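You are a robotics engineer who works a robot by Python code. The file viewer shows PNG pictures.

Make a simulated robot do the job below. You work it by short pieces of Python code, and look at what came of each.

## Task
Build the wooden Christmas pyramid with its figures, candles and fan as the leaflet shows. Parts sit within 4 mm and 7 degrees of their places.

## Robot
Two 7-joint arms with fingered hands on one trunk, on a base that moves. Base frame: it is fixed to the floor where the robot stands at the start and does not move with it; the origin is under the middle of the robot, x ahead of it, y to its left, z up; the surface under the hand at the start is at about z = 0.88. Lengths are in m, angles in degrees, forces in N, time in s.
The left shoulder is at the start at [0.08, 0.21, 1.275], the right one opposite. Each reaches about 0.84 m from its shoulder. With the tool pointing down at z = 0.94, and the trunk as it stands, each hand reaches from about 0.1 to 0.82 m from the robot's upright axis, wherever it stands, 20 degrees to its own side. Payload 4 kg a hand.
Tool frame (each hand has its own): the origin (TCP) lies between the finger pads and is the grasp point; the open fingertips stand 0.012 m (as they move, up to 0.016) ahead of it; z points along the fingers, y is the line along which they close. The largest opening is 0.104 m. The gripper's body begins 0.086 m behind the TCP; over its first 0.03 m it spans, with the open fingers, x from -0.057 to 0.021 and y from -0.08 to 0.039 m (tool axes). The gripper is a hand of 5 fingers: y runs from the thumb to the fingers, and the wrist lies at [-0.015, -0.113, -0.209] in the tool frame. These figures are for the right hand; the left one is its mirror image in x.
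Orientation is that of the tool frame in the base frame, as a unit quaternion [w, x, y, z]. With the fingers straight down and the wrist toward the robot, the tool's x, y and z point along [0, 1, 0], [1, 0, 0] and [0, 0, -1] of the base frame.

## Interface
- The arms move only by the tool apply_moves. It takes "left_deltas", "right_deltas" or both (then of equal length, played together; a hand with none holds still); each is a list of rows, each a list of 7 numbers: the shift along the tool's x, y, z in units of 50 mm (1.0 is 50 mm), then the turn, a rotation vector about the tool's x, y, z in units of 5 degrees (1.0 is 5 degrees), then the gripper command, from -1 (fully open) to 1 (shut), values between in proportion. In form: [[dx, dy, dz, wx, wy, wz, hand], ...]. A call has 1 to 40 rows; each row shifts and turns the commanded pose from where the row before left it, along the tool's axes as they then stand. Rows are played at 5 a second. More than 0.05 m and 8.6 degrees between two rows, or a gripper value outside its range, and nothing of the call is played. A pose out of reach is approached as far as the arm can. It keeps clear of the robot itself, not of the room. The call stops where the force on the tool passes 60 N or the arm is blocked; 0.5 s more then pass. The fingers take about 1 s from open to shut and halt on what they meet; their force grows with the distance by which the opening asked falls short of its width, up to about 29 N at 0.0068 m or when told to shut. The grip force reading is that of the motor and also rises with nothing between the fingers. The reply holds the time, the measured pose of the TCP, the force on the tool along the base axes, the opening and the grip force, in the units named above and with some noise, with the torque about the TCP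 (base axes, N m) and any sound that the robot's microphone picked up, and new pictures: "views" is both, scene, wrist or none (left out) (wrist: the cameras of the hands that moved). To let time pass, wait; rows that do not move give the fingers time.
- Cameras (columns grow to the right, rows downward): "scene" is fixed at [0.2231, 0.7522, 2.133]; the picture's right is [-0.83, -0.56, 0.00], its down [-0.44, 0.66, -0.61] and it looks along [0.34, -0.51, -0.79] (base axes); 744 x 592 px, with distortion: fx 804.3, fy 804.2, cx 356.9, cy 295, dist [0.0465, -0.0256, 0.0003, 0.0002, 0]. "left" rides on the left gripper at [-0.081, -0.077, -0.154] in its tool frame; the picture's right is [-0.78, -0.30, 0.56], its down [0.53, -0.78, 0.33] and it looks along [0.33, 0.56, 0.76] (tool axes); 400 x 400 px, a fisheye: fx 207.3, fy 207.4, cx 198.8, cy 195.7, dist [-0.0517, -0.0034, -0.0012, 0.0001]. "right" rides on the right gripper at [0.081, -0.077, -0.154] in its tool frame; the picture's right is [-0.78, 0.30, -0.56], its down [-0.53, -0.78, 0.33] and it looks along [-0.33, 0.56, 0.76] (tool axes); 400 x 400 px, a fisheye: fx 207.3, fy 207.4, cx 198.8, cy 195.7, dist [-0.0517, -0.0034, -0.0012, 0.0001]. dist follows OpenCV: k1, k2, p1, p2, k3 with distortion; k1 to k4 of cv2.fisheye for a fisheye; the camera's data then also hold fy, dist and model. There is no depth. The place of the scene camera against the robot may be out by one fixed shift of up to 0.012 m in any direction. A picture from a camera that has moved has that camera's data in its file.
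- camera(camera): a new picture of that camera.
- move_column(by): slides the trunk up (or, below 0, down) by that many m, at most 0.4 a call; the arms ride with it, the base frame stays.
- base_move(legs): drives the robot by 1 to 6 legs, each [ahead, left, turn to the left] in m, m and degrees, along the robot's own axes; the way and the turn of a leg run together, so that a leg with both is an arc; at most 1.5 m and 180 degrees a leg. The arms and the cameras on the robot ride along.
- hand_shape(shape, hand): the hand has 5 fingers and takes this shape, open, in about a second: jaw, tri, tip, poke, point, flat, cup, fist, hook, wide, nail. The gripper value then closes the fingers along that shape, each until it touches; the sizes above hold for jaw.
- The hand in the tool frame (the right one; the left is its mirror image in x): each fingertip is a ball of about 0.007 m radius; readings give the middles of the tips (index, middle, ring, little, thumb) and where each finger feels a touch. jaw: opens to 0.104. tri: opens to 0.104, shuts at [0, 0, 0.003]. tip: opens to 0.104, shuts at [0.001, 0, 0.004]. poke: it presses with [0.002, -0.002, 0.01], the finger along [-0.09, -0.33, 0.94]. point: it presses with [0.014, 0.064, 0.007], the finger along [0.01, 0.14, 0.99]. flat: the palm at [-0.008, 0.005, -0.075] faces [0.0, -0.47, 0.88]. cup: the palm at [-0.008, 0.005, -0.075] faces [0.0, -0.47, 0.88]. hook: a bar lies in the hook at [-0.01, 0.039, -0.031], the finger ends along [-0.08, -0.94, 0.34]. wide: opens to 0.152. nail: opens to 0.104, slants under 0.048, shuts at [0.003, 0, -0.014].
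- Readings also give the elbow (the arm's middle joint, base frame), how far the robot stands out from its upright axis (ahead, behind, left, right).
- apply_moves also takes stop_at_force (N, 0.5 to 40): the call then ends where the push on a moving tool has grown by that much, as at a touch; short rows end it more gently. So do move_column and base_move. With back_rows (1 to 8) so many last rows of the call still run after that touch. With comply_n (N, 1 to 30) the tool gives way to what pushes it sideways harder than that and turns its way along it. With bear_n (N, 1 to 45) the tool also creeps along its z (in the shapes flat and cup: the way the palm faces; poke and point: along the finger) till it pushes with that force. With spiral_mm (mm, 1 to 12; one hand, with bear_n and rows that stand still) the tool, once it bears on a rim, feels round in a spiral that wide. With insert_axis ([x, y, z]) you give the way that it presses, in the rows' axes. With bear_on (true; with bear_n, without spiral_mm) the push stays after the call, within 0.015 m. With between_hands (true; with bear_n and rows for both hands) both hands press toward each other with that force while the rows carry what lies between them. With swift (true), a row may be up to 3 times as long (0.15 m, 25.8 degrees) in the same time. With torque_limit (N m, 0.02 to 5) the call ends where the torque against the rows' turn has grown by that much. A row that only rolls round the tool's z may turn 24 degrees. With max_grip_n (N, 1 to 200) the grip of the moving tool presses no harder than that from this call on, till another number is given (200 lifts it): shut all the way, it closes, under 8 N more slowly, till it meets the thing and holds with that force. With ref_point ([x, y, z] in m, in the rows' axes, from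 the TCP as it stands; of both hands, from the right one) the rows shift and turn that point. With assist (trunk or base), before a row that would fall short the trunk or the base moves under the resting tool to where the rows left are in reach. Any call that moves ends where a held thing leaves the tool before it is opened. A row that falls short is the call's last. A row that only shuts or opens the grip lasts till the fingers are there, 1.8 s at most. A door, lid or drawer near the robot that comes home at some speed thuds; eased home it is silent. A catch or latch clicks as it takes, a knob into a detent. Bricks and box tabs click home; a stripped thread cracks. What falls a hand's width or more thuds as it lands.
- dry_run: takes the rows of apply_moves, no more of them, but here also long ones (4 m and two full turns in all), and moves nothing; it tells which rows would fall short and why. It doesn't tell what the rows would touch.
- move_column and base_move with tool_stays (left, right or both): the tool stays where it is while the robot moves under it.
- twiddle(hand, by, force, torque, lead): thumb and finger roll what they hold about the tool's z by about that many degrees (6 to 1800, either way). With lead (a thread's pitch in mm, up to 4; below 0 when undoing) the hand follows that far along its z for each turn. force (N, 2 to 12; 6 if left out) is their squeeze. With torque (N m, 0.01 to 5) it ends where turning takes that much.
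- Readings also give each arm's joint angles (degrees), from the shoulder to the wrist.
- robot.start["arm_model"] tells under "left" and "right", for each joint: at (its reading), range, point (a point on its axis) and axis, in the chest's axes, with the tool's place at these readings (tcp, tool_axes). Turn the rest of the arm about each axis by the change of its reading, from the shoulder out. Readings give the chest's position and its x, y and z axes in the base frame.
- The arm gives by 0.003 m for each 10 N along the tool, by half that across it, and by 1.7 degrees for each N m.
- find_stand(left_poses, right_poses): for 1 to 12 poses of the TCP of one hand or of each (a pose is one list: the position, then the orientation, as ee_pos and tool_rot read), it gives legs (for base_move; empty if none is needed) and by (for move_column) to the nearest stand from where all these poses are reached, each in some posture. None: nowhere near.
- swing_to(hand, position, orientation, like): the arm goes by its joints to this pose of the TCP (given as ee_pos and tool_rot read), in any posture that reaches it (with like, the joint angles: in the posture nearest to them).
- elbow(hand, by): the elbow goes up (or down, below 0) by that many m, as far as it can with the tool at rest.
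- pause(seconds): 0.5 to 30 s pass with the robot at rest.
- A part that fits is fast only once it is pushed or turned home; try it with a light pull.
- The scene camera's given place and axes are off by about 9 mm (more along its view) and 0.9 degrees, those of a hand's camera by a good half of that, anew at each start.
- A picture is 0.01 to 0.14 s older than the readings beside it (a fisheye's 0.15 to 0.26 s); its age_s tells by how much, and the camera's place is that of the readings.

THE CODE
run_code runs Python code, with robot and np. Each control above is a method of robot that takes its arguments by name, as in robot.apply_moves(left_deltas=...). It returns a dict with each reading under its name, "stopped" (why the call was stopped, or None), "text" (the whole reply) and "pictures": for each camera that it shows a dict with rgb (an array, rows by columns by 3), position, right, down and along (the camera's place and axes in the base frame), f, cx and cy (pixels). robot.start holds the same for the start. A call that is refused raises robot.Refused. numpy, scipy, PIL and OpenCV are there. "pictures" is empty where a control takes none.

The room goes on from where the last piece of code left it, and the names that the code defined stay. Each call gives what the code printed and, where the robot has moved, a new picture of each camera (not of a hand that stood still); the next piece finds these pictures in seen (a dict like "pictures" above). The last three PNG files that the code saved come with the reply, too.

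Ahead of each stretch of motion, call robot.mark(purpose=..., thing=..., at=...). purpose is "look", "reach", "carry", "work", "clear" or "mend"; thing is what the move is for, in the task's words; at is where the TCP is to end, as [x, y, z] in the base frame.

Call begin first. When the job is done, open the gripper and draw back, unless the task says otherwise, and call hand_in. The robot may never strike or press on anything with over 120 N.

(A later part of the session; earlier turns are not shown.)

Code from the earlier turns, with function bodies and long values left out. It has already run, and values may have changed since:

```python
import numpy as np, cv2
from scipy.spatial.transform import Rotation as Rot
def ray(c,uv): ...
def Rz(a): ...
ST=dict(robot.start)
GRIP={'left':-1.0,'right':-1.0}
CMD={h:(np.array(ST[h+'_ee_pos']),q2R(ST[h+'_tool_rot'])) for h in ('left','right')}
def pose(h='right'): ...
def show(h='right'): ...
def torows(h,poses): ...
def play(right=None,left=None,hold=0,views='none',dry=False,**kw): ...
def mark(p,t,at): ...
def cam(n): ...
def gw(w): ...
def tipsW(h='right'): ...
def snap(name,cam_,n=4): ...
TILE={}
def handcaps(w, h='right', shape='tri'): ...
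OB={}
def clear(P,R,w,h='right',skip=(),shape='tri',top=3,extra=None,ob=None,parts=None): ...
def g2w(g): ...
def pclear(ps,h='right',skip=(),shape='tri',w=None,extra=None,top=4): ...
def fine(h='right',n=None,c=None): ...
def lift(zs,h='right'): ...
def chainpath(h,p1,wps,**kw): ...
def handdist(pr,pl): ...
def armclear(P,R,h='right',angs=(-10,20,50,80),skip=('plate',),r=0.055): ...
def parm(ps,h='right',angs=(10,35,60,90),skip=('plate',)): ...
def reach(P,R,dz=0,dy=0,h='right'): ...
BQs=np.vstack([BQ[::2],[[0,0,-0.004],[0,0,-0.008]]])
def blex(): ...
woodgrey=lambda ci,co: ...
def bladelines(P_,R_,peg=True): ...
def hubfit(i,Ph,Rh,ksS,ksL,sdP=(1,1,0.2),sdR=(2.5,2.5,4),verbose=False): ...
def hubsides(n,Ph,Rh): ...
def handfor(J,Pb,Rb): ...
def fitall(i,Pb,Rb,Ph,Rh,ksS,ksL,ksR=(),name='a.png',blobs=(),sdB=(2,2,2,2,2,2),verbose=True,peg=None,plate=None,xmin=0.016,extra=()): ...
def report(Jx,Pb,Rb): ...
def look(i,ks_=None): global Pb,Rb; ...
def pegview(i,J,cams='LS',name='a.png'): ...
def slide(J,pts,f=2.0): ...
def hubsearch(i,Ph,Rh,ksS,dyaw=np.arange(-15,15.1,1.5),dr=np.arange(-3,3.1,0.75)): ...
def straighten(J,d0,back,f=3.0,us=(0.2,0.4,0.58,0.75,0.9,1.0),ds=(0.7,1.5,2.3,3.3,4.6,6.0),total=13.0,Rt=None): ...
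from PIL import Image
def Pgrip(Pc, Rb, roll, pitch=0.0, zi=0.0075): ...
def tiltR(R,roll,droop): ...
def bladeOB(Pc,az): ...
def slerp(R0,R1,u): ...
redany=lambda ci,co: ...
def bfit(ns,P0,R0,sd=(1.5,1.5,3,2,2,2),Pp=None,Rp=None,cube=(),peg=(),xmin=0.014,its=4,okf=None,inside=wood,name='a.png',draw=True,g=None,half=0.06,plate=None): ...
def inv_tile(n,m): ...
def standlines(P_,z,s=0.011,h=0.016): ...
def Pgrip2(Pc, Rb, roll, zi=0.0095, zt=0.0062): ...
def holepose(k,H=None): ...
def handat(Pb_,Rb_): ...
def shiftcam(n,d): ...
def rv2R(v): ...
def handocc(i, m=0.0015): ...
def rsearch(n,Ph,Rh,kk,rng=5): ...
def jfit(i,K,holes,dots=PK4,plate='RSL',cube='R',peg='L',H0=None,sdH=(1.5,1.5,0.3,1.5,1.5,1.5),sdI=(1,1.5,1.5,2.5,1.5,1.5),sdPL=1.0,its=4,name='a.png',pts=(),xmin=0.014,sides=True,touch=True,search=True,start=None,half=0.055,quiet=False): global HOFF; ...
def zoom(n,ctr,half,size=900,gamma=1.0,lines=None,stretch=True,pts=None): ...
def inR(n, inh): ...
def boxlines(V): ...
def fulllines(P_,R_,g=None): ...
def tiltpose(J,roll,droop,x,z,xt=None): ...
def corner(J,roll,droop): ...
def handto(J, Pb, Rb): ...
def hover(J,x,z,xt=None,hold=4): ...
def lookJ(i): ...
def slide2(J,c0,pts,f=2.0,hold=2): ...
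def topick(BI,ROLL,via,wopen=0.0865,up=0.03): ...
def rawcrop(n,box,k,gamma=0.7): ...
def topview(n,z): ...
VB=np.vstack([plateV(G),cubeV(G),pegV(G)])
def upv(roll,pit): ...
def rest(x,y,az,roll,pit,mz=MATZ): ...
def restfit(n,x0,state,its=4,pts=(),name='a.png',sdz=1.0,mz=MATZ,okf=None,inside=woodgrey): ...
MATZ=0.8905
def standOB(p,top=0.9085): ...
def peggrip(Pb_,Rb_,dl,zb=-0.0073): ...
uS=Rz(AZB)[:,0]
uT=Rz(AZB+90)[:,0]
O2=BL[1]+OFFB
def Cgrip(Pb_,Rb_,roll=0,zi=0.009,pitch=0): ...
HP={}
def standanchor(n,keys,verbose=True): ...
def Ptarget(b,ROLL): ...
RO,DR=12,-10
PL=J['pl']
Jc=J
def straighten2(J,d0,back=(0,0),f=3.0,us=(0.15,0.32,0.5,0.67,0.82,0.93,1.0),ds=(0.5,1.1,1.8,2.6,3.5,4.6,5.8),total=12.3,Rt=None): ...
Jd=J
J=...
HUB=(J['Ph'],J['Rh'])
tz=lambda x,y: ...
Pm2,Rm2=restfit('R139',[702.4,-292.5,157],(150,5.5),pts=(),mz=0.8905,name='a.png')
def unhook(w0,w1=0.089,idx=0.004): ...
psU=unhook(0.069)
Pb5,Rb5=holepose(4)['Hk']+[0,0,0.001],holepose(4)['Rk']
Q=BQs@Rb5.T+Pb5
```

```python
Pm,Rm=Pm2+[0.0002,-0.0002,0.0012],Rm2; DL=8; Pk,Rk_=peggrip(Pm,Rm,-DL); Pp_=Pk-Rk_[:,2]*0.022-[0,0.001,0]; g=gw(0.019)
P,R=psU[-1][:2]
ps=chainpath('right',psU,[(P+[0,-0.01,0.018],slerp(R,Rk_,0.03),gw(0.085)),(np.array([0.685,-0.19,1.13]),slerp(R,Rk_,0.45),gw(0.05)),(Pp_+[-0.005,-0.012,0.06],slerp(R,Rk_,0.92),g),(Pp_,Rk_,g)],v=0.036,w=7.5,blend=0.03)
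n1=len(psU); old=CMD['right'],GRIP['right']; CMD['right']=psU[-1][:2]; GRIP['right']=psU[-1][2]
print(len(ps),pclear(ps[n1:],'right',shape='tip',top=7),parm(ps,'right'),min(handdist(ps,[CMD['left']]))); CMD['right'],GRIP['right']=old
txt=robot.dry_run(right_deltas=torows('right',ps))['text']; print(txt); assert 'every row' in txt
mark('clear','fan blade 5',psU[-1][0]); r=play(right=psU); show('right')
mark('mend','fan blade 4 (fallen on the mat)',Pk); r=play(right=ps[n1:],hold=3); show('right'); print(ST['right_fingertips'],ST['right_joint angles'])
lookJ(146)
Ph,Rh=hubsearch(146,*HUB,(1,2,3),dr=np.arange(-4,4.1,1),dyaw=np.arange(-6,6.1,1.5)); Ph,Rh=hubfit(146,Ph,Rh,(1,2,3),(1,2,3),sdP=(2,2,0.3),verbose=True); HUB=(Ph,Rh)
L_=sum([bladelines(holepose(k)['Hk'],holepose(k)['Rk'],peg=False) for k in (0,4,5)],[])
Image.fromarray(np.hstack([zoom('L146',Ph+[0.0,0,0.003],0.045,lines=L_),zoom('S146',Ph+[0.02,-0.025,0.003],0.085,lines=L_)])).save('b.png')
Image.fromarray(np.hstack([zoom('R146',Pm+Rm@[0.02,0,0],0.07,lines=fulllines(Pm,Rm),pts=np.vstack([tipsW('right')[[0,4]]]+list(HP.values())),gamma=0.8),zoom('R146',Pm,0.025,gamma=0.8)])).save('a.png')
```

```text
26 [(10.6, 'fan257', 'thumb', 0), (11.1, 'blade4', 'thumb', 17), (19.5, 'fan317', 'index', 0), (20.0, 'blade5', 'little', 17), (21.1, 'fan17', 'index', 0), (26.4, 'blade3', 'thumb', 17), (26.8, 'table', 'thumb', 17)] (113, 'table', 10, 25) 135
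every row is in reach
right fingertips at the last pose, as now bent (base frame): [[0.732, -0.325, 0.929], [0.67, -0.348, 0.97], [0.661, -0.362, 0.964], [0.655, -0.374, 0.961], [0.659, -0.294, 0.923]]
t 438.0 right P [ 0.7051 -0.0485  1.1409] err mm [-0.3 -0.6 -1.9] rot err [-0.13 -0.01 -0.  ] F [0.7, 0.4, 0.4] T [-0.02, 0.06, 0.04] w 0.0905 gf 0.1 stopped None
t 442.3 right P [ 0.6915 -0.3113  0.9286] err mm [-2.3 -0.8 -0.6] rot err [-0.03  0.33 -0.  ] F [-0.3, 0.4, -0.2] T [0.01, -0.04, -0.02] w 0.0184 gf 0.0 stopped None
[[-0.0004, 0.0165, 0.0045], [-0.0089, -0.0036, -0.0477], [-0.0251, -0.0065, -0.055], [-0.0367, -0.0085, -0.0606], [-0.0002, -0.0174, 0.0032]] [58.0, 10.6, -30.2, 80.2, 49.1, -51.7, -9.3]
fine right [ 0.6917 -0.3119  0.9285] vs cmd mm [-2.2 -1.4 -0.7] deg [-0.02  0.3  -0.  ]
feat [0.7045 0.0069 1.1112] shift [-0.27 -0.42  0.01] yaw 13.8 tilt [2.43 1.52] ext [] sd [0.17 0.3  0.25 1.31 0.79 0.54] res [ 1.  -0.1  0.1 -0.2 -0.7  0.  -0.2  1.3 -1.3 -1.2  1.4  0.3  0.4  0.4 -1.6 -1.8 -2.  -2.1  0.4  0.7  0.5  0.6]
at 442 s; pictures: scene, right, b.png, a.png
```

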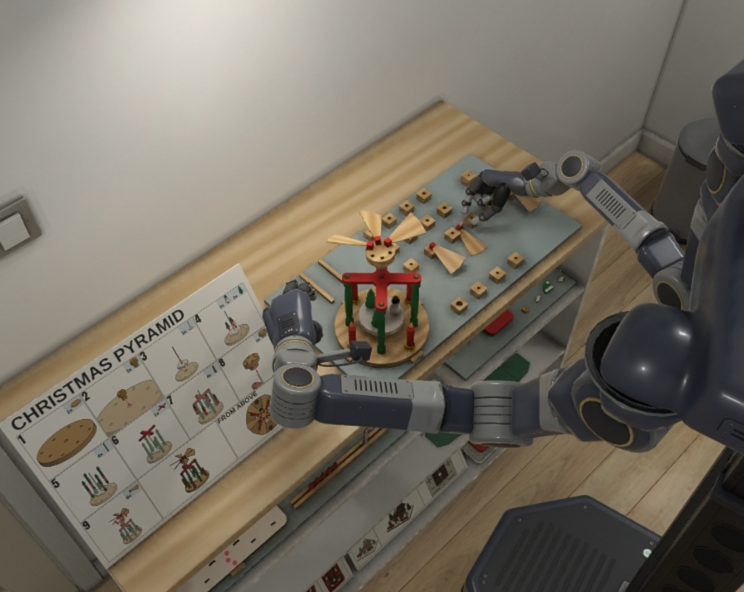

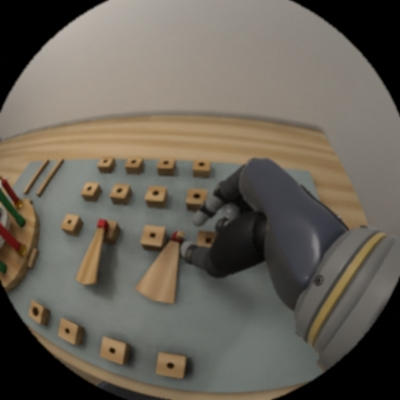

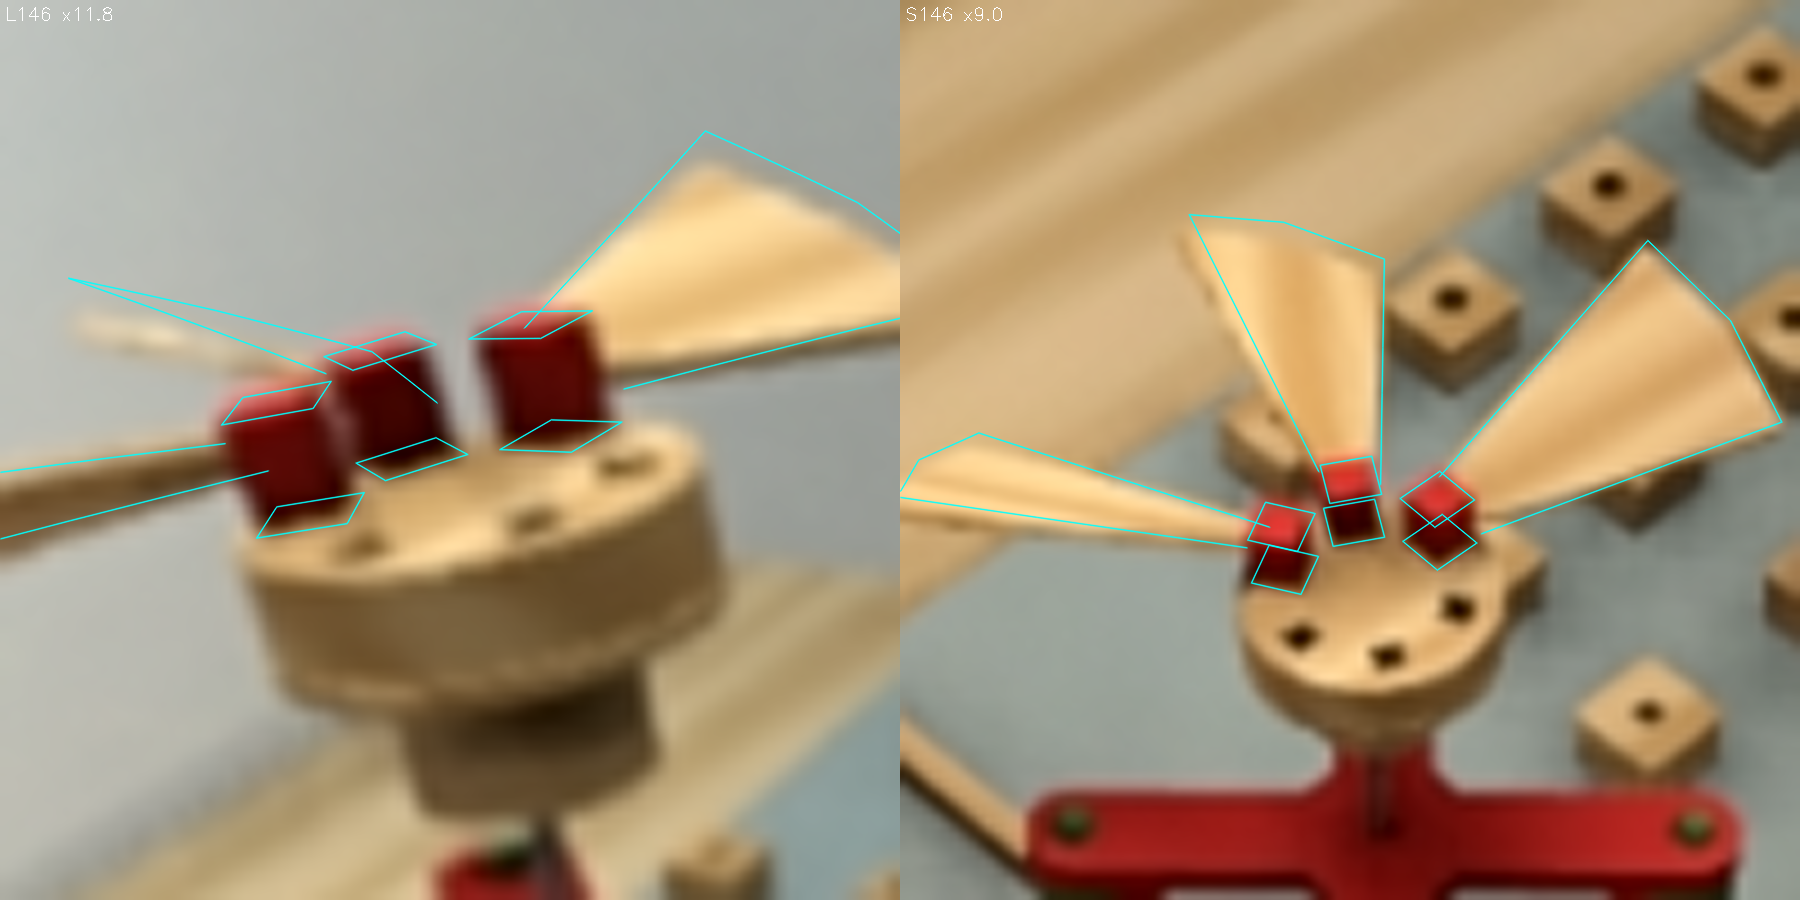

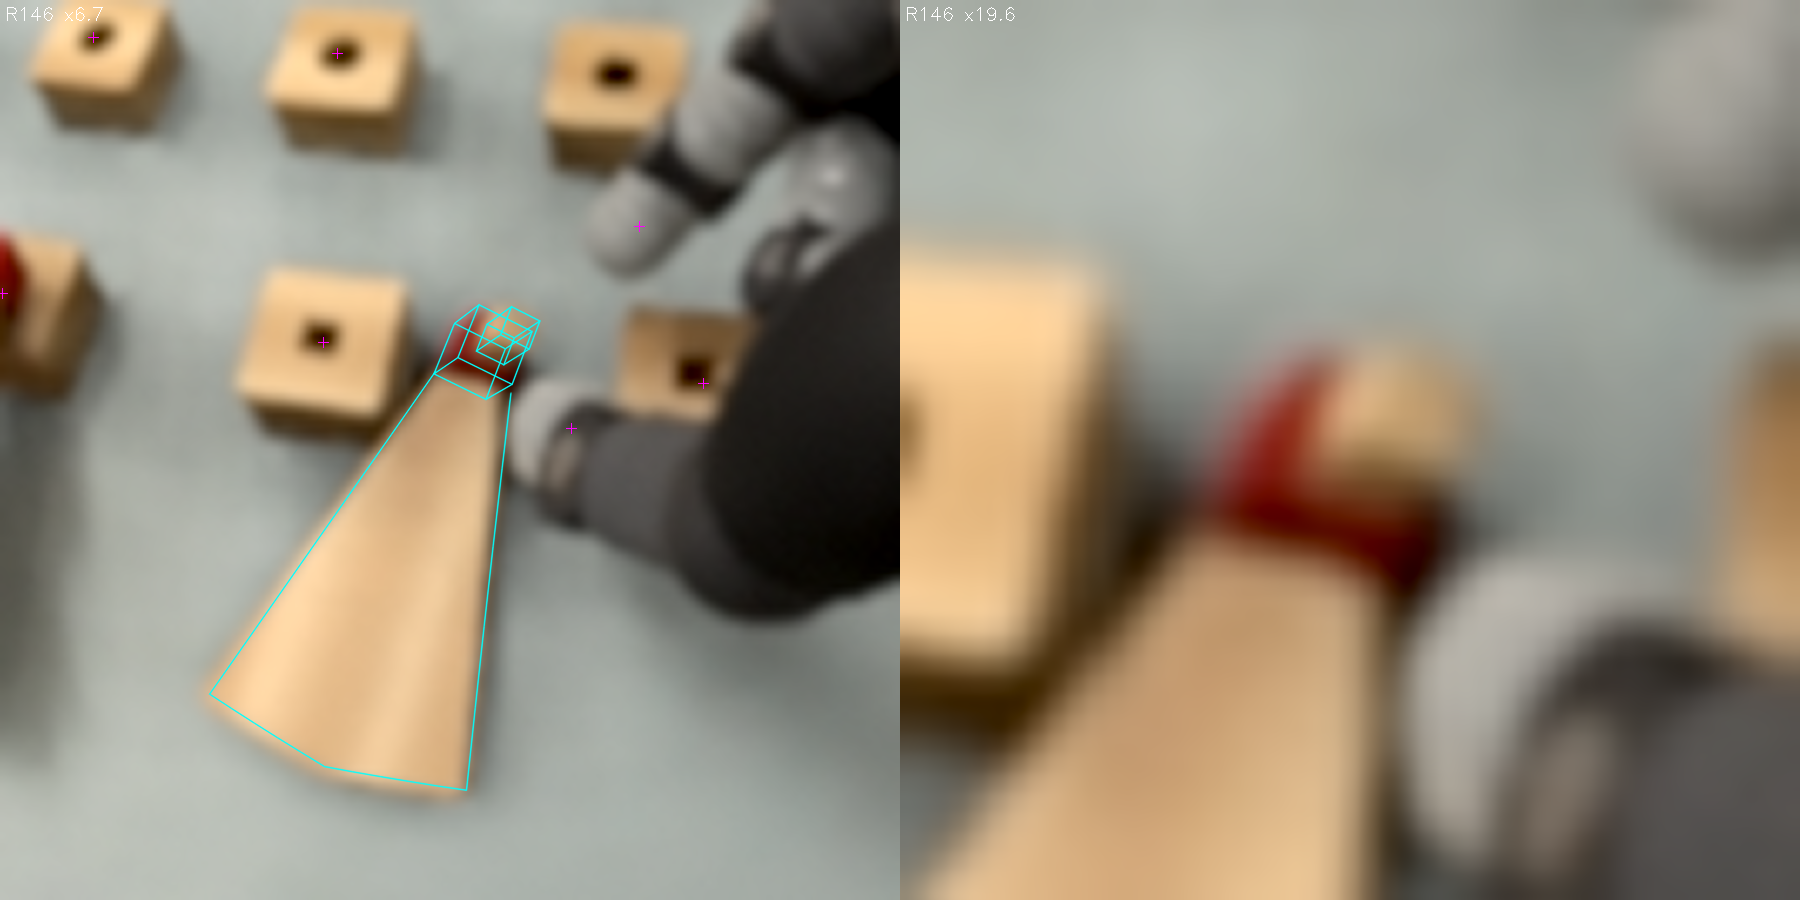

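```python
Pa,Ra=standanchor('R146',('b1','c1','c2','c3','p1','n1','n2','n3','n4')); standanchor('R136',('b1','c1','c2','c3','n3','n4'))
Pm,Rm=bfit(['R146','R139','R136'],Pm,Rm,cube=['R146','R139'],peg=['R139'],sd=(2,2,2,3,2,2),inside=woodgrey,okf={'R146':handocc(146,off=Pa-CMD['right'][0])},half=0.055)
Image.fromarray(np.hstack([zoom(n,Pm-Rm[:,2]*0.003,0.018,size=620,gamma=0.8,lines=fulllines(Pm,Rm)) for n in ('R146','R139','R136')])).save('b.png')
V=VB@Rm.T+Pm; print(np.sort(V[:,2])[:5].round(4),'tip',Pm-Rm[:,2]*PL, 'hand',Pa-CMD['right'][0])
```

```text
R146 ['b1', 'c1', 'c2', 'c3', 'p1', 'n1', 'n2', 'n3', 'n4'] cam off [-0.   1.3  0.2 -0.   0.  -0.1] res [[0.0, 0.0], [-0.0, -0.1], [-0.1, 0.1], [-0.0, -0.1], [0.1, 0.1], [0.1, -2.1], [0.0, 0.1], [0.0, 0.1], [-0.1, 0.1]]
R136 ['b1', 'c1', 'c2', 'c3', 'n3', 'n4'] cam off [ 0.2  2.5  0.4  0.  -0.1 -0. ] res [[0.0, 0.1], [-0.0, -0.0], [-0.1, -0.2], [0.2, 0.1], [0.0, -0.0], [-0.1, 0.0]]
bfit [ 0.7027 -0.2919  0.9028] d [-1.2  0.7 -0.2 -3.5  2.8  1.4] sd [0.1 0.1 0.2 0.5 0.3 0.2] [('R146', 'p', 44, -0.49, 0.55), ('R146', 'c', 6, -0.06, 0.92), ('R139', 'p', 48, -0.14, 0.23), ('R139', 'c', 9, 0.12, 0.63), ('R139', 'g', 8, -0.2, 0.58), ('R136', 'p', 41, -0.11, 0.22)]
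[0.8899 0.8903 0.8928 0.8939 0.8948] tip [ 0.7    -0.2973  0.912 ] hand [-0.0001  0.001   0.0002]
at 442 s; pictures: a.png, b.png
```

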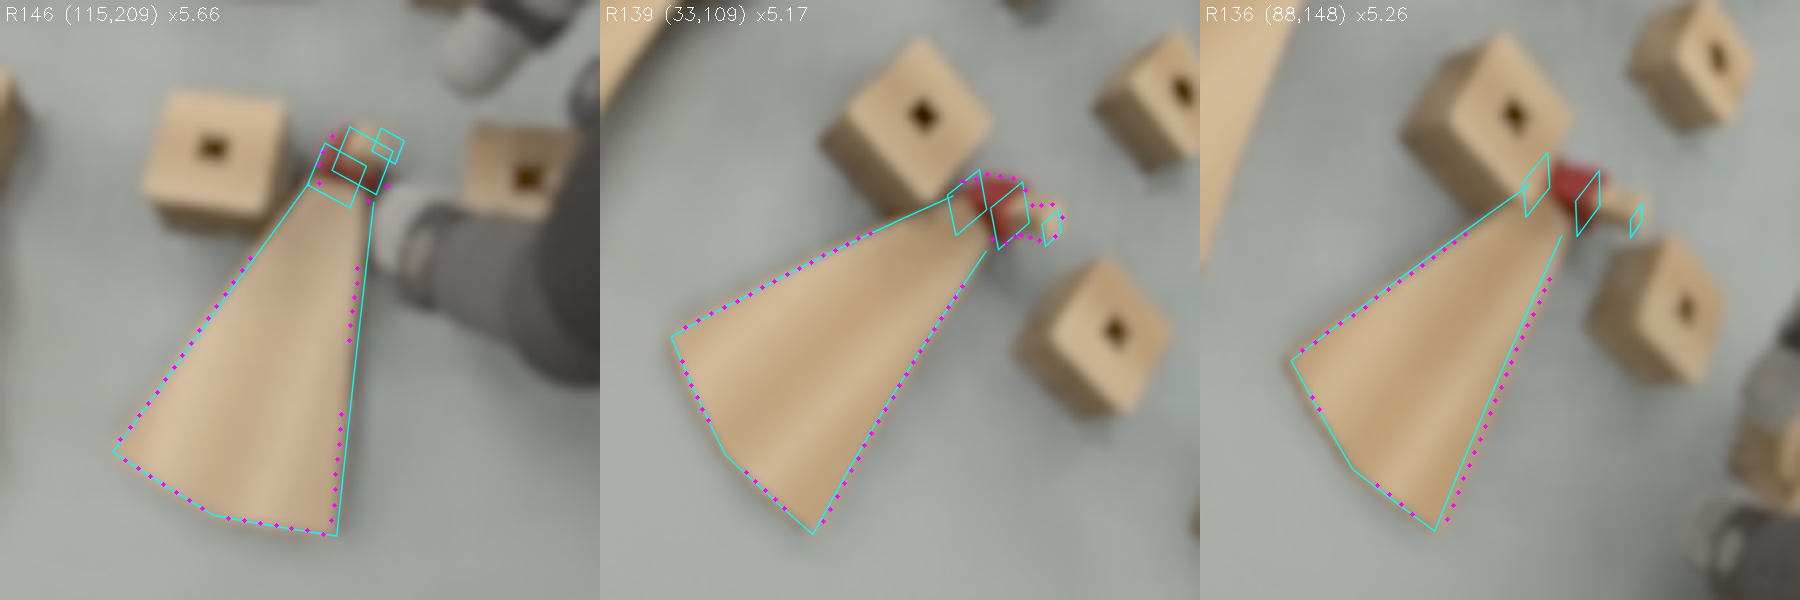

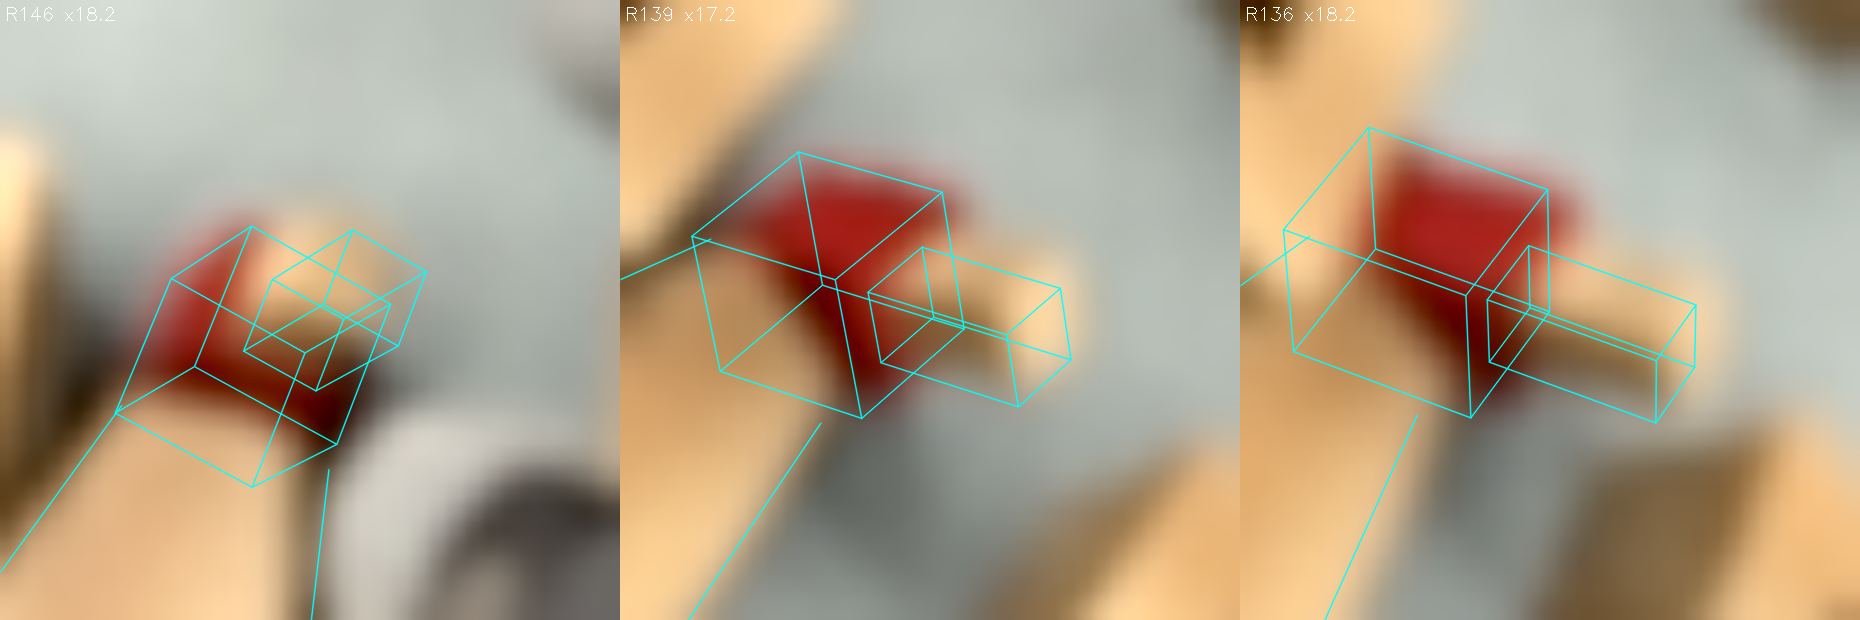

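```python
def tri3(obs):
    A=np.zeros((3,3)); b=np.zeros(3); rs=[]
    for n,u in obs:
        c=cam(n); d=ray(c,u); M=np.eye(3)-np.outer(d,d); A+=M; b+=M@c['position']; rs.append((c['position'],M))
    X=np.linalg.solve(A,b); print('tri',X.round(4),[round(float(np.linalg.norm(M@(X-p)))*1e3,2) for p,M in rs]); return X
tipM=tri3([('R146',TILE['R146'](352,268)),('R139',TILE['R139'](1050-620,318)),('R136',TILE['R136'](1695-1240,335))])
Rm=Rz(156.5)@rv2R([0,5.6,0])@rv2R([153,0,0]); Pm=tipM+Rm[:,2]*PL; print(Pm,(VB@Rm.T+Pm)[:,2].min())
DL=10; Pk,Rk_=peggrip(Pm,Rm,-DL,zb=-0.0078); print(Pk,clear(Pk,Rk_,0.019,shape='tip',top=4))
off=Pa-CMD['right'][0]; Pk_=Pk-off; P,R=CMD['right']; g=gw(0.017)
ps=[(Pk_-Rk_[:,2]*0.022*(1-v)+(P-(Pk_-Rk_[:,2]*0.022))*(1-u),slerp(R,Rk_,u),g if v>0.7 else GRIP['right']) for u,v in ((0.5,0.15),(0.9,0.42),(1,0.7),(1,0.9),(1,1))]
ps=[(p,r_,GRIP['right']) for p,r_,_ in ps]
r=play(right=ps,hold=3,stop_at_force=2.5); show('right')
snap('R147','right',6); fine('right','R147'); Pa,Ra=standanchor('R147',('b1','c1','c2','c3','p1','n2','n3','n4'))
T=np.array(ST['right_fingertips'])[[0,4]]@Ra.T+Pa; print('tips in blade',((T-Pm)@Rm*1e3).round(1))
Image.fromarray(np.hstack([zoom('R147',Pm,0.03,lines=fulllines(Pm,Rm),pts=T,gamma=0.8),zoom('R147',Pm,0.03,gamma=0.8)])).save('a.png')
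```

```text
tri [ 0.7006 -0.2961  0.9139] [0.34, 0.06, 0.3]
[ 0.7035 -0.2919  0.9041] 0.8899358190257685
[ 0.7003 -0.2969  0.9136] [(7.1, 'blade3', 'thumb'), (10.1, 'blade5', 'little'), (10.4, 'blade4', 'ring'), (11.2, 'table', 'thumb')]
t 444.4 right P [ 0.7026 -0.2978  0.9127] err mm [ 2.2  0.1 -0.8] rot err [-0.09  0.14 -0.03] F [0.4, -0.6, 0.3] T [0.04, 0.0, 0.0] w 0.0189 gf 0.0 stopped None
fine right [ 0.7023 -0.2979  0.9134] vs cmd mm [ 1.9 -0.  -0.1] deg [-0.1   0.12 -0.04]
R147 ['b1', 'c1', 'c2', 'c3', 'p1', 'n2', 'n3', 'n4'] cam off [-1.   1.3  0.5 -0.   0.  -0.1] res [[0.2, -0.0], [0.1, -0.1], [-0.3, 0.0], [0.1, -0.1], [0.0, 0.1], [0.0, -0.1], [0.0, 0.0], [-0.1, 0.1]]
tips in blade [[-17.3  -0.2  -6.6]
 [ 16.6  -0.1  -7.9]]
at 444 s; pictures: scene, right, a.png
```

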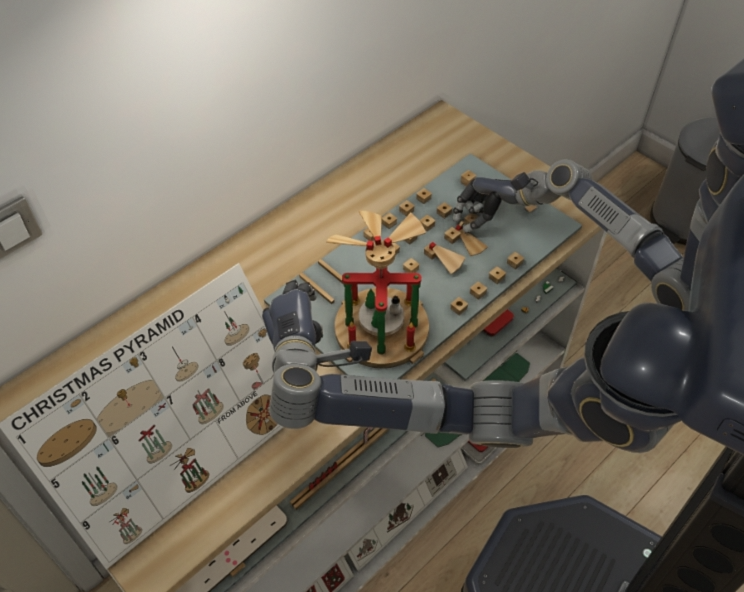

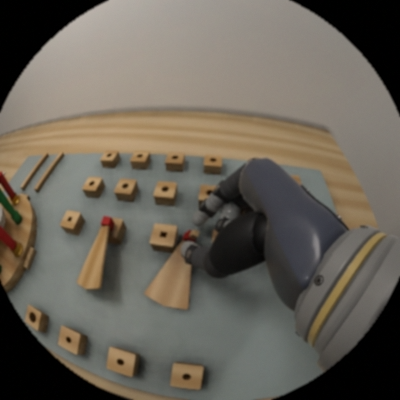

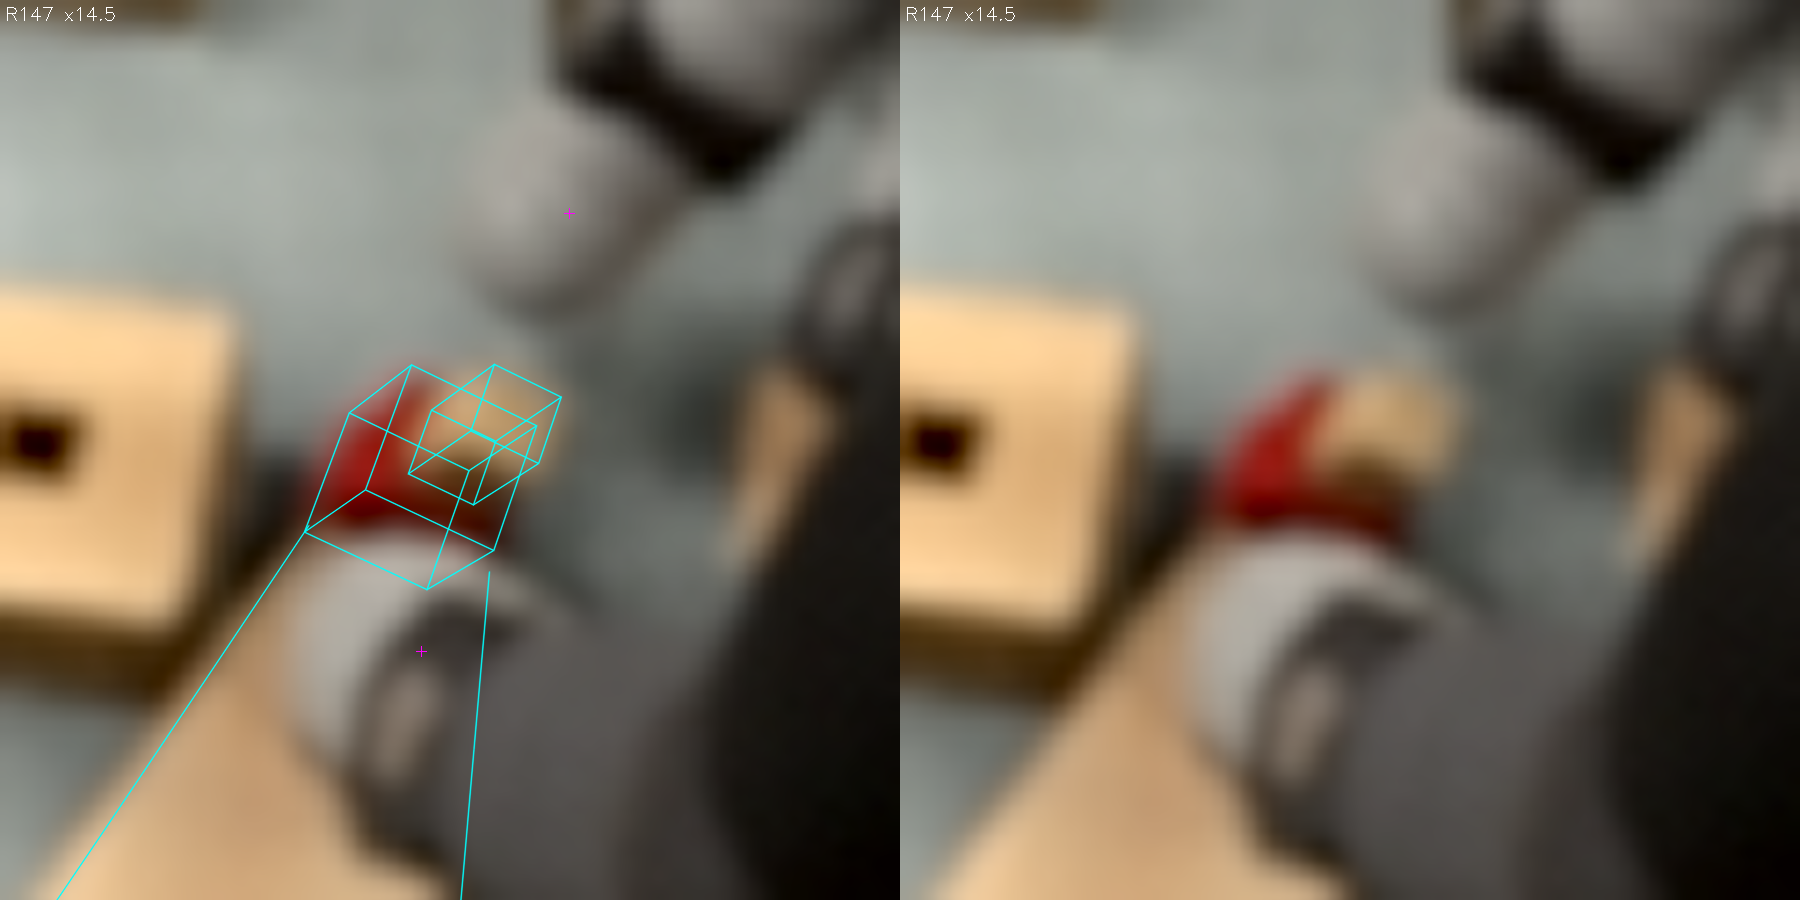

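```python
P,R=CMD['right']; d=Rm@[0.0002,0,0.0003]
r=play(right=[(P+d,R,gw(0.012)),(P+d,R,gw(0.008)),(P+d,R,1.0)],hold=2,max_grip_n=7.5); show('right'); print(ST['right_fingertips'],ST['right_touch'])
snap('R148','right',6); fine('right','R148'); Pa,Ra=standanchor('R148',('b1','c1','c2','c3','p1','n2','n3','n4'))
Pn,Rn=bfit(['R148'],Pm,Rm,sd=(1,1,0.7,3,2,2),inside=woodgrey,okf={'R148':handocc(148,off=Pa-CMD['right'][0])},half=0.055)
```

```text
t 446.4 right P [ 0.7022 -0.2978  0.913 ] err mm [ 0.  -0.1 -0.1] rot err [-0.02  0.01  0.1 ] F [-0.7, 0.6, -1.0] T [0.0, 0.03, -0.05] w 0.0083 gf 7.6 stopped None
[[0.0013, 0.0069, 0.0028], [-0.0095, -0.0025, -0.057], [-0.0248, -0.0057, -0.0635], [-0.0366, -0.0059, -0.0693], [0.0003, -0.0081, 0.0028]] [[0.0011, 0.0012, 0.0029], None, None, None, [0.0005, -0.0046, 0.0023]]
fine right [ 0.7019 -0.2979  0.9137] vs cmd mm [-0.3 -0.2  0.6] deg [-0.02 -0.    0.04]
R148 ['b1', 'c1', 'c2', 'c3', 'p1', 'n2', 'n3', 'n4'] cam off [-0.6  1.9 -0.3 -0.   0.  -0.1] res [[0.1, -0.0], [-0.1, 0.1], [-0.1, -0.0], [0.0, -0.0], [0.2, -0.0], [0.0, -0.1], [-0.0, 0.0], [-0.1, 0.1]]
bfit [ 0.7023 -0.2901  0.9032] d [-1.2  1.8 -0.9  1.5  1.9 -3.4] sd [0.3 0.3 1.1 2.4 1.3 0.6] [('R148', 'p', 50, -0.0, 0.15)]
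at 446 s; pictures: scene, right, a.png
```

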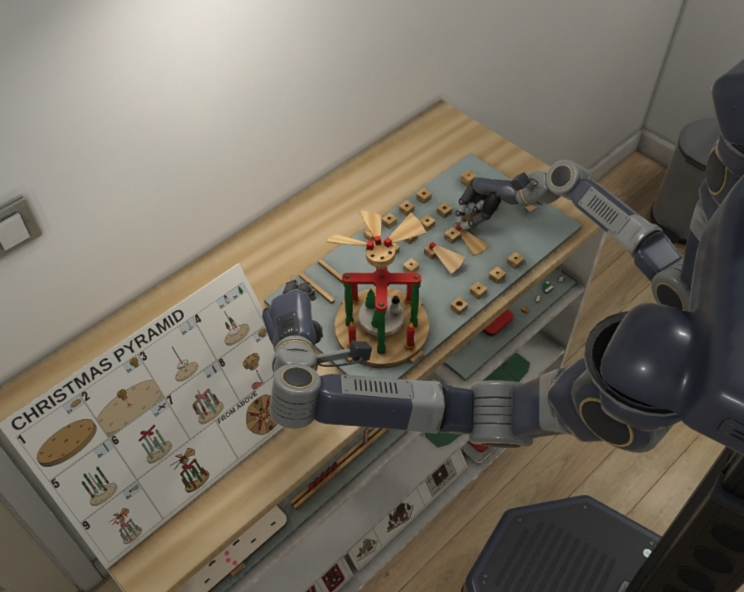

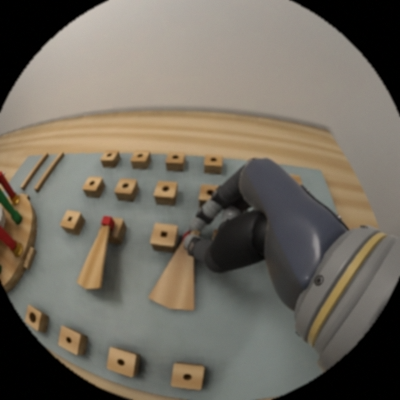

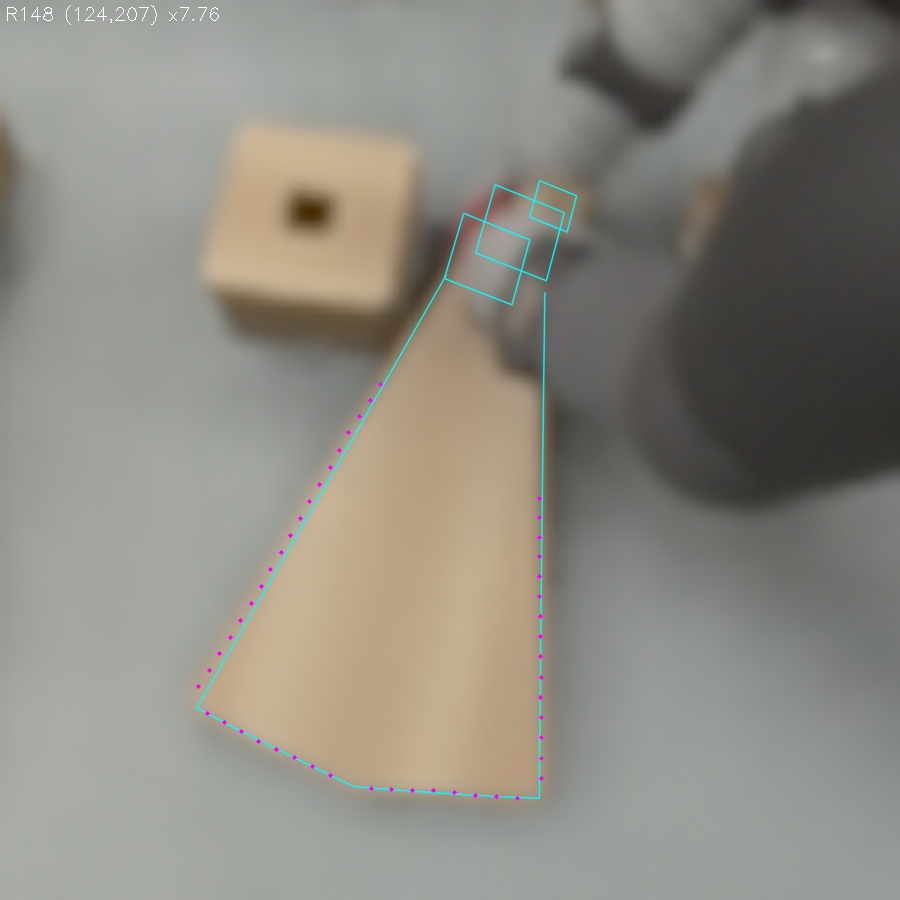

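```python
Rn_=Rz(159.5)@rv2R([0,5.6,0])@rv2R([150,0,0]); Pn_=Pn+Rn@[0,0,0.006]-Rn_@[0,0,0.006]
blT=(Ra.T@(Pn_-Pa),Ra.T@Rn_); print(blT[0],np.degrees(np.arcsin(Ra[2,0])))
OB['blade3']=standOB(HP['b3']+[0.0007,0.0005,0]); OB['blade4']=standOB(HP['b4']+[0.0015,0.0015,0]); OB['near']=sum([standOB(HP[k]) for k in ('n1','n2','n3','n4')],[])
o=[]; parts=['middlec','ring','little','index','thumb','palm','wrist','camera','bracket']
for roll,pit,h in ((-113,0,6),(-113,5,4),(-115,3,3)):
    for az in (150,157,165,172,180,187):
        for t in (90,110,130,150,170):
            for s_ in (28,38):
                q=O2+uS*s_*1e-3+uT*t*1e-3; p,r_=rest(q[0],q[1],az,roll,pit,MATZ+h*1e-3); P_,R_=handat(p,r_)
                cl=clear(P_,R_,0.014,shape='tip',top=2); hb=clear(P_,R_,0.008,shape='tip',top=1,extra=blex(),skip=('table',),parts=parts)
                if min(cl[0][0],hb[0][0])<7: continue
                q2=q+Rz(az-90)[:,0]*0.012; p2,r2=rest(q2[0],q2[1],az,-31,11.7,MATZ); Pc_,Rc_=Cgrip(p2,r2,-10,pitch=-12)
                c2=clear(Pc_,Rc_,0.022,shape='tip',top=1,skip=('table',))[0]
                o.append((min(cl[0][0],hb[0][0]),roll,pit,h,az,t,s_,cl[0][1:],c2))
for a in sorted(o,key=lambda a:-min(a[0],a[8][0]))[:25]: print(a)
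```

```text
[-0.0016 -0.0026  0.0115] 36.616215006852634
(14.6, -115, 3, 3, 187, 110, 38, ('table', 'camera'), (13.3, 'blade4', 'thumb'))
(14.2, -115, 3, 3, 187, 90, 38, ('blade3', 'index'), (12.4, 'blade4', 'thumb'))
(11.6, -115, 3, 3, 187, 150, 38, ('near', 'camera'), (12.8, 'blade5', 'thumb'))
(11.3, -113, 0, 6, 187, 90, 38, ('table', 'camera'), (12.4, 'blade4', 'thumb'))
(11.3, -113, 0, 6, 187, 110, 38, ('table', 'camera'), (13.3, 'blade4', 'thumb'))
(11.0, -115, 3, 3, 187, 130, 38, ('near', 'camera'), (16.7, 'blade5', 'thumb'))
(10.4, -115, 3, 3, 157, 130, 38, ('near', 'camera'), (18.3, 'blade4', 'index'))
(9.5, -113, 0, 6, 187, 150, 38, ('near', 'camera'), (12.8, 'blade5', 'thumb'))
(9.0, -113, 0, 6, 157, 130, 38, ('near', 'camera'), (18.3, 'blade4', 'index'))
(9.5, -115, 3, 3, 157, 130, 28, ('blade4', 'index'), (9.0, 'blade4', 'index'))
(8.8, -113, 0, 6, 187, 130, 38, ('near', 'camera'), (16.7, 'blade5', 'thumb'))
(8.6, -113, 5, 4, 157, 130, 28, ('table', 'camera'), (9.0, 'blade4', 'index'))
(8.6, -113, 5, 4, 187, 90, 38, ('table', 'camera'), (12.4, 'blade4', 'thumb'))
(8.6, -113, 5, 4, 187, 110, 38, ('table', 'camera'), (13.3, 'blade4', 'thumb'))
(8.3, -113, 5, 4, 187, 150, 38, ('near', 'camera'), (12.8, 'blade5', 'thumb'))
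(7.7, -113, 5, 4, 187, 130, 38, ('near', 'camera'), (16.7, 'blade5', 'thumb'))
(7.6, -113, 0, 6, 157, 130, 28, ('blade4', 'index'), (9.0, 'blade4', 'index'))
(11.3, -113, 0, 6, 187, 170, 38, ('table', 'camera'), (3.4, 'blade6', 'thumb'))
(8.6, -113, 5, 4, 187, 170, 38, ('table', 'camera'), (3.4, 'blade6', 'thumb'))
(13.6, -115, 3, 3, 187, 170, 38, ('near', 'camera'), (3.4, 'blade6', 'thumb'))
at 446 s; pictures: none, as the robot has not moved
```

```python
for az,t,s_,h in ((187,110,38,3),(157,130,38,4),(160,135,33,6)):
    q=O2+uS*s_*1e-3+uT*t*1e-3; p,r_=rest(q[0],q[1],az,-115,3,MATZ+h*1e-3); P_,R_=handat(p,r_); b=reach(P_,R_)
    print(az,t,P_,clear(P_,R_,0.014,shape='tip',top=9),b and int(b[0]),armclear(P_,R_,angs=(-30,0,30,60,90),skip=('table','near')))
    for da in (0,10):
        q2=q+Rz(az-90)[:,0]*0.012; p2,r2=rest(q2[0],q2[1],az+da,-31,11.7,MATZ)
        print('   C',da,[(ro,pi,(lambda b:b and int(b[0]))(reach(*Cgrip(p2,r2,ro,pitch=pi)))) for ro in (-10,-20) for pi in (0,-12)])
```

```text
187 110 [ 0.6569 -0.295   0.9259] [(14.6, 'table', 'camera'), (15.8, 'near', 'camera'), (17.5, 'blade4', 'index'), (18.1, 'blade3', 'index'), (22.5, 'blade2', 'palm'), (63.3, 'far', 'index'), (66.1, 'blade5', 'index'), (83.4, 'st_b1', 'index'), (87.6, 'plate', 'camera')] 61 [(-30, 142, 'cross'), (0, 147, 'blade2'), (30, 141, 'blade2'), (60, 137, 'blade2'), (90, 135, 'blade2')]
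   C 0 [(-10, 0, 6), (-10, -12, 33), (-20, 0, 20), (-20, -12, 37)]
   C 10 [(-10, 0, None), (-10, -12, 23), (-20, 0, None), (-20, -12, 28)]
157 130 [ 0.6577 -0.3163  0.9269] [(11.0, 'near', 'camera'), (12.4, 'blade4', 'index'), (15.6, 'table', 'camera'), (17.2, 'plate', 'camera'), (20.1, 'c_right', 'camera'), (24.2, 'blade2', 'camera'), (26.2, 'p_nr', 'wrist'), (27.8, 'cross', 'wrist'), (29.8, 'blade3', 'index')] 44 [(-30, 49, 'cross'), (0, 56, 'cross'), (30, 61, 'cross'), (60, 59, 'fan257'), (90, 51, 'fan257')]
   C 0 [(-10, 0, 34), (-10, -12, 36), (-20, 0, 33), (-20, -12, 37)]
   C 10 [(-10, 0, 35), (-10, -12, 34), (-20, 0, 33), (-20, -12, 35)]
160 135 [ 0.661  -0.322   0.9289] [(6.9, 'near', 'camera'), (13.2, 'blade4', 'index'), (17.6, 'table', 'camera'), (19.3, 'blade2', 'camera'), (26.0, 'plate', 'camera'), (30.3, 'c_right', 'camera'), (32.7, 'blade3', 'index'), (35.7, 'blade5', 'index'), (37.1, 'p_nr', 'wrist')] 46 [(-30, 60, 'cross'), (0, 67, 'cross'), (30, 72, 'cross'), (60, 68, 'fan257'), (90, 60, 'fan257')]
   C 0 [(-10, 0, 34), (-10, -12, 34), (-20, 0, 34), (-20, -12, 37)]
   C 10 [(-10, 0, 30), (-10, -12, 36), (-20, 0, 36), (-20, -12, 33)]
at 446 s; pictures: none, as the robot has not moved
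```

```python
q=O2+uS*0.038+uT*0.110; pD,rD=rest(q[0],q[1],186,-115,3,MATZ+0.002); PD,RD_=handat(pD,rD); P,R=CMD['right']; PD=PD-[0,0.0015,0]
ps=lift([0.003,0.009,0.018])
ps=chainpath('right',ps,[(P+[-0.008,0,0.04],slerp(R,RD_,0.15)),(PD+[0.008,0,0.035],slerp(R,RD_,0.7)),(PD+[0,0,0.012],RD_)],v=0.02,w=6.5,blend=0.02)
print(len(ps),pclear(ps[2:],'right',shape='tip',w=0.006,extra=blex(),top=7),parm(ps,'right',angs=(-20,10,35,60,90)))
txt=robot.dry_run(right_deltas=torows('right',ps+[(PD,RD_,1.0)]))['text']; print(txt); assert 'every row' in txt
mark('mend','fan blade 4 (turn it right side up)',PD)
r=play(right=ps,hold=3); show('right'); print(ST['right_fingertips'],ST['right_touch'],ST['right_elbow'])
lookJ(149); P,R=CMD['right']; Pb=P+R@blT[0]; Rb=R@blT[1]
Image.fromarray(np.hstack([zoom('R149',Pb+Rb@[0.03,0,0],0.08,lines=fulllines(Pb,Rb),gamma=0.8),zoom('S149',np.array([0.61,-0.22,0.93]),0.17,lines=fulllines(Pb,Rb),gamma=0.8)])).save('a.png')
```

```text
20 [(-0.3, 'blade3', 'held', 0), (2.6, 'table', 'held', 0), (10.1, 'blade4', 'thumb', 0), (15.0, 'blade5', 'little', 0), (21.0, 'near', 'camera', 17), (23.5, 'far', 'index', 0), (33.6, 'blade2', 'index', 17)] (102, 'table', 10, 19)
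every row is in reach
right fingertips at the last pose, as now bent (base frame): [[0.664, -0.297, 0.923], [0.645, -0.253, 0.962], [0.64, -0.256, 0.978], [0.639, -0.258, 0.991], [0.648, -0.298, 0.923]]
t 451.4 right P [ 0.6573 -0.2949  0.9379] err mm [0.2 1.6 1. ] rot err [ 0.25 -0.29  0.18] F [-0.1, 0.6, 0.6] T [-0.01, -0.01, 0.01] w 0.008 gf 7.3 stopped None
[[0.0018, 0.0083, 0.003], [-0.0091, -0.0021, -0.059], [-0.0248, -0.0042, -0.0662], [-0.0373, -0.0038, -0.0698], [0.0008, -0.0095, 0.0019]] [[0.0009, 0.0026, 0.0034], None, None, None, [0.0007, -0.003, 0.0013]] [0.2191, -0.2146, 1.0557]
fine right [ 0.657  -0.2958  0.9383] vs cmd mm [-0.1  0.7  1.4] deg [ 0.09 -0.3   0.13]
at 451 s; pictures: scene, right, a.png
```

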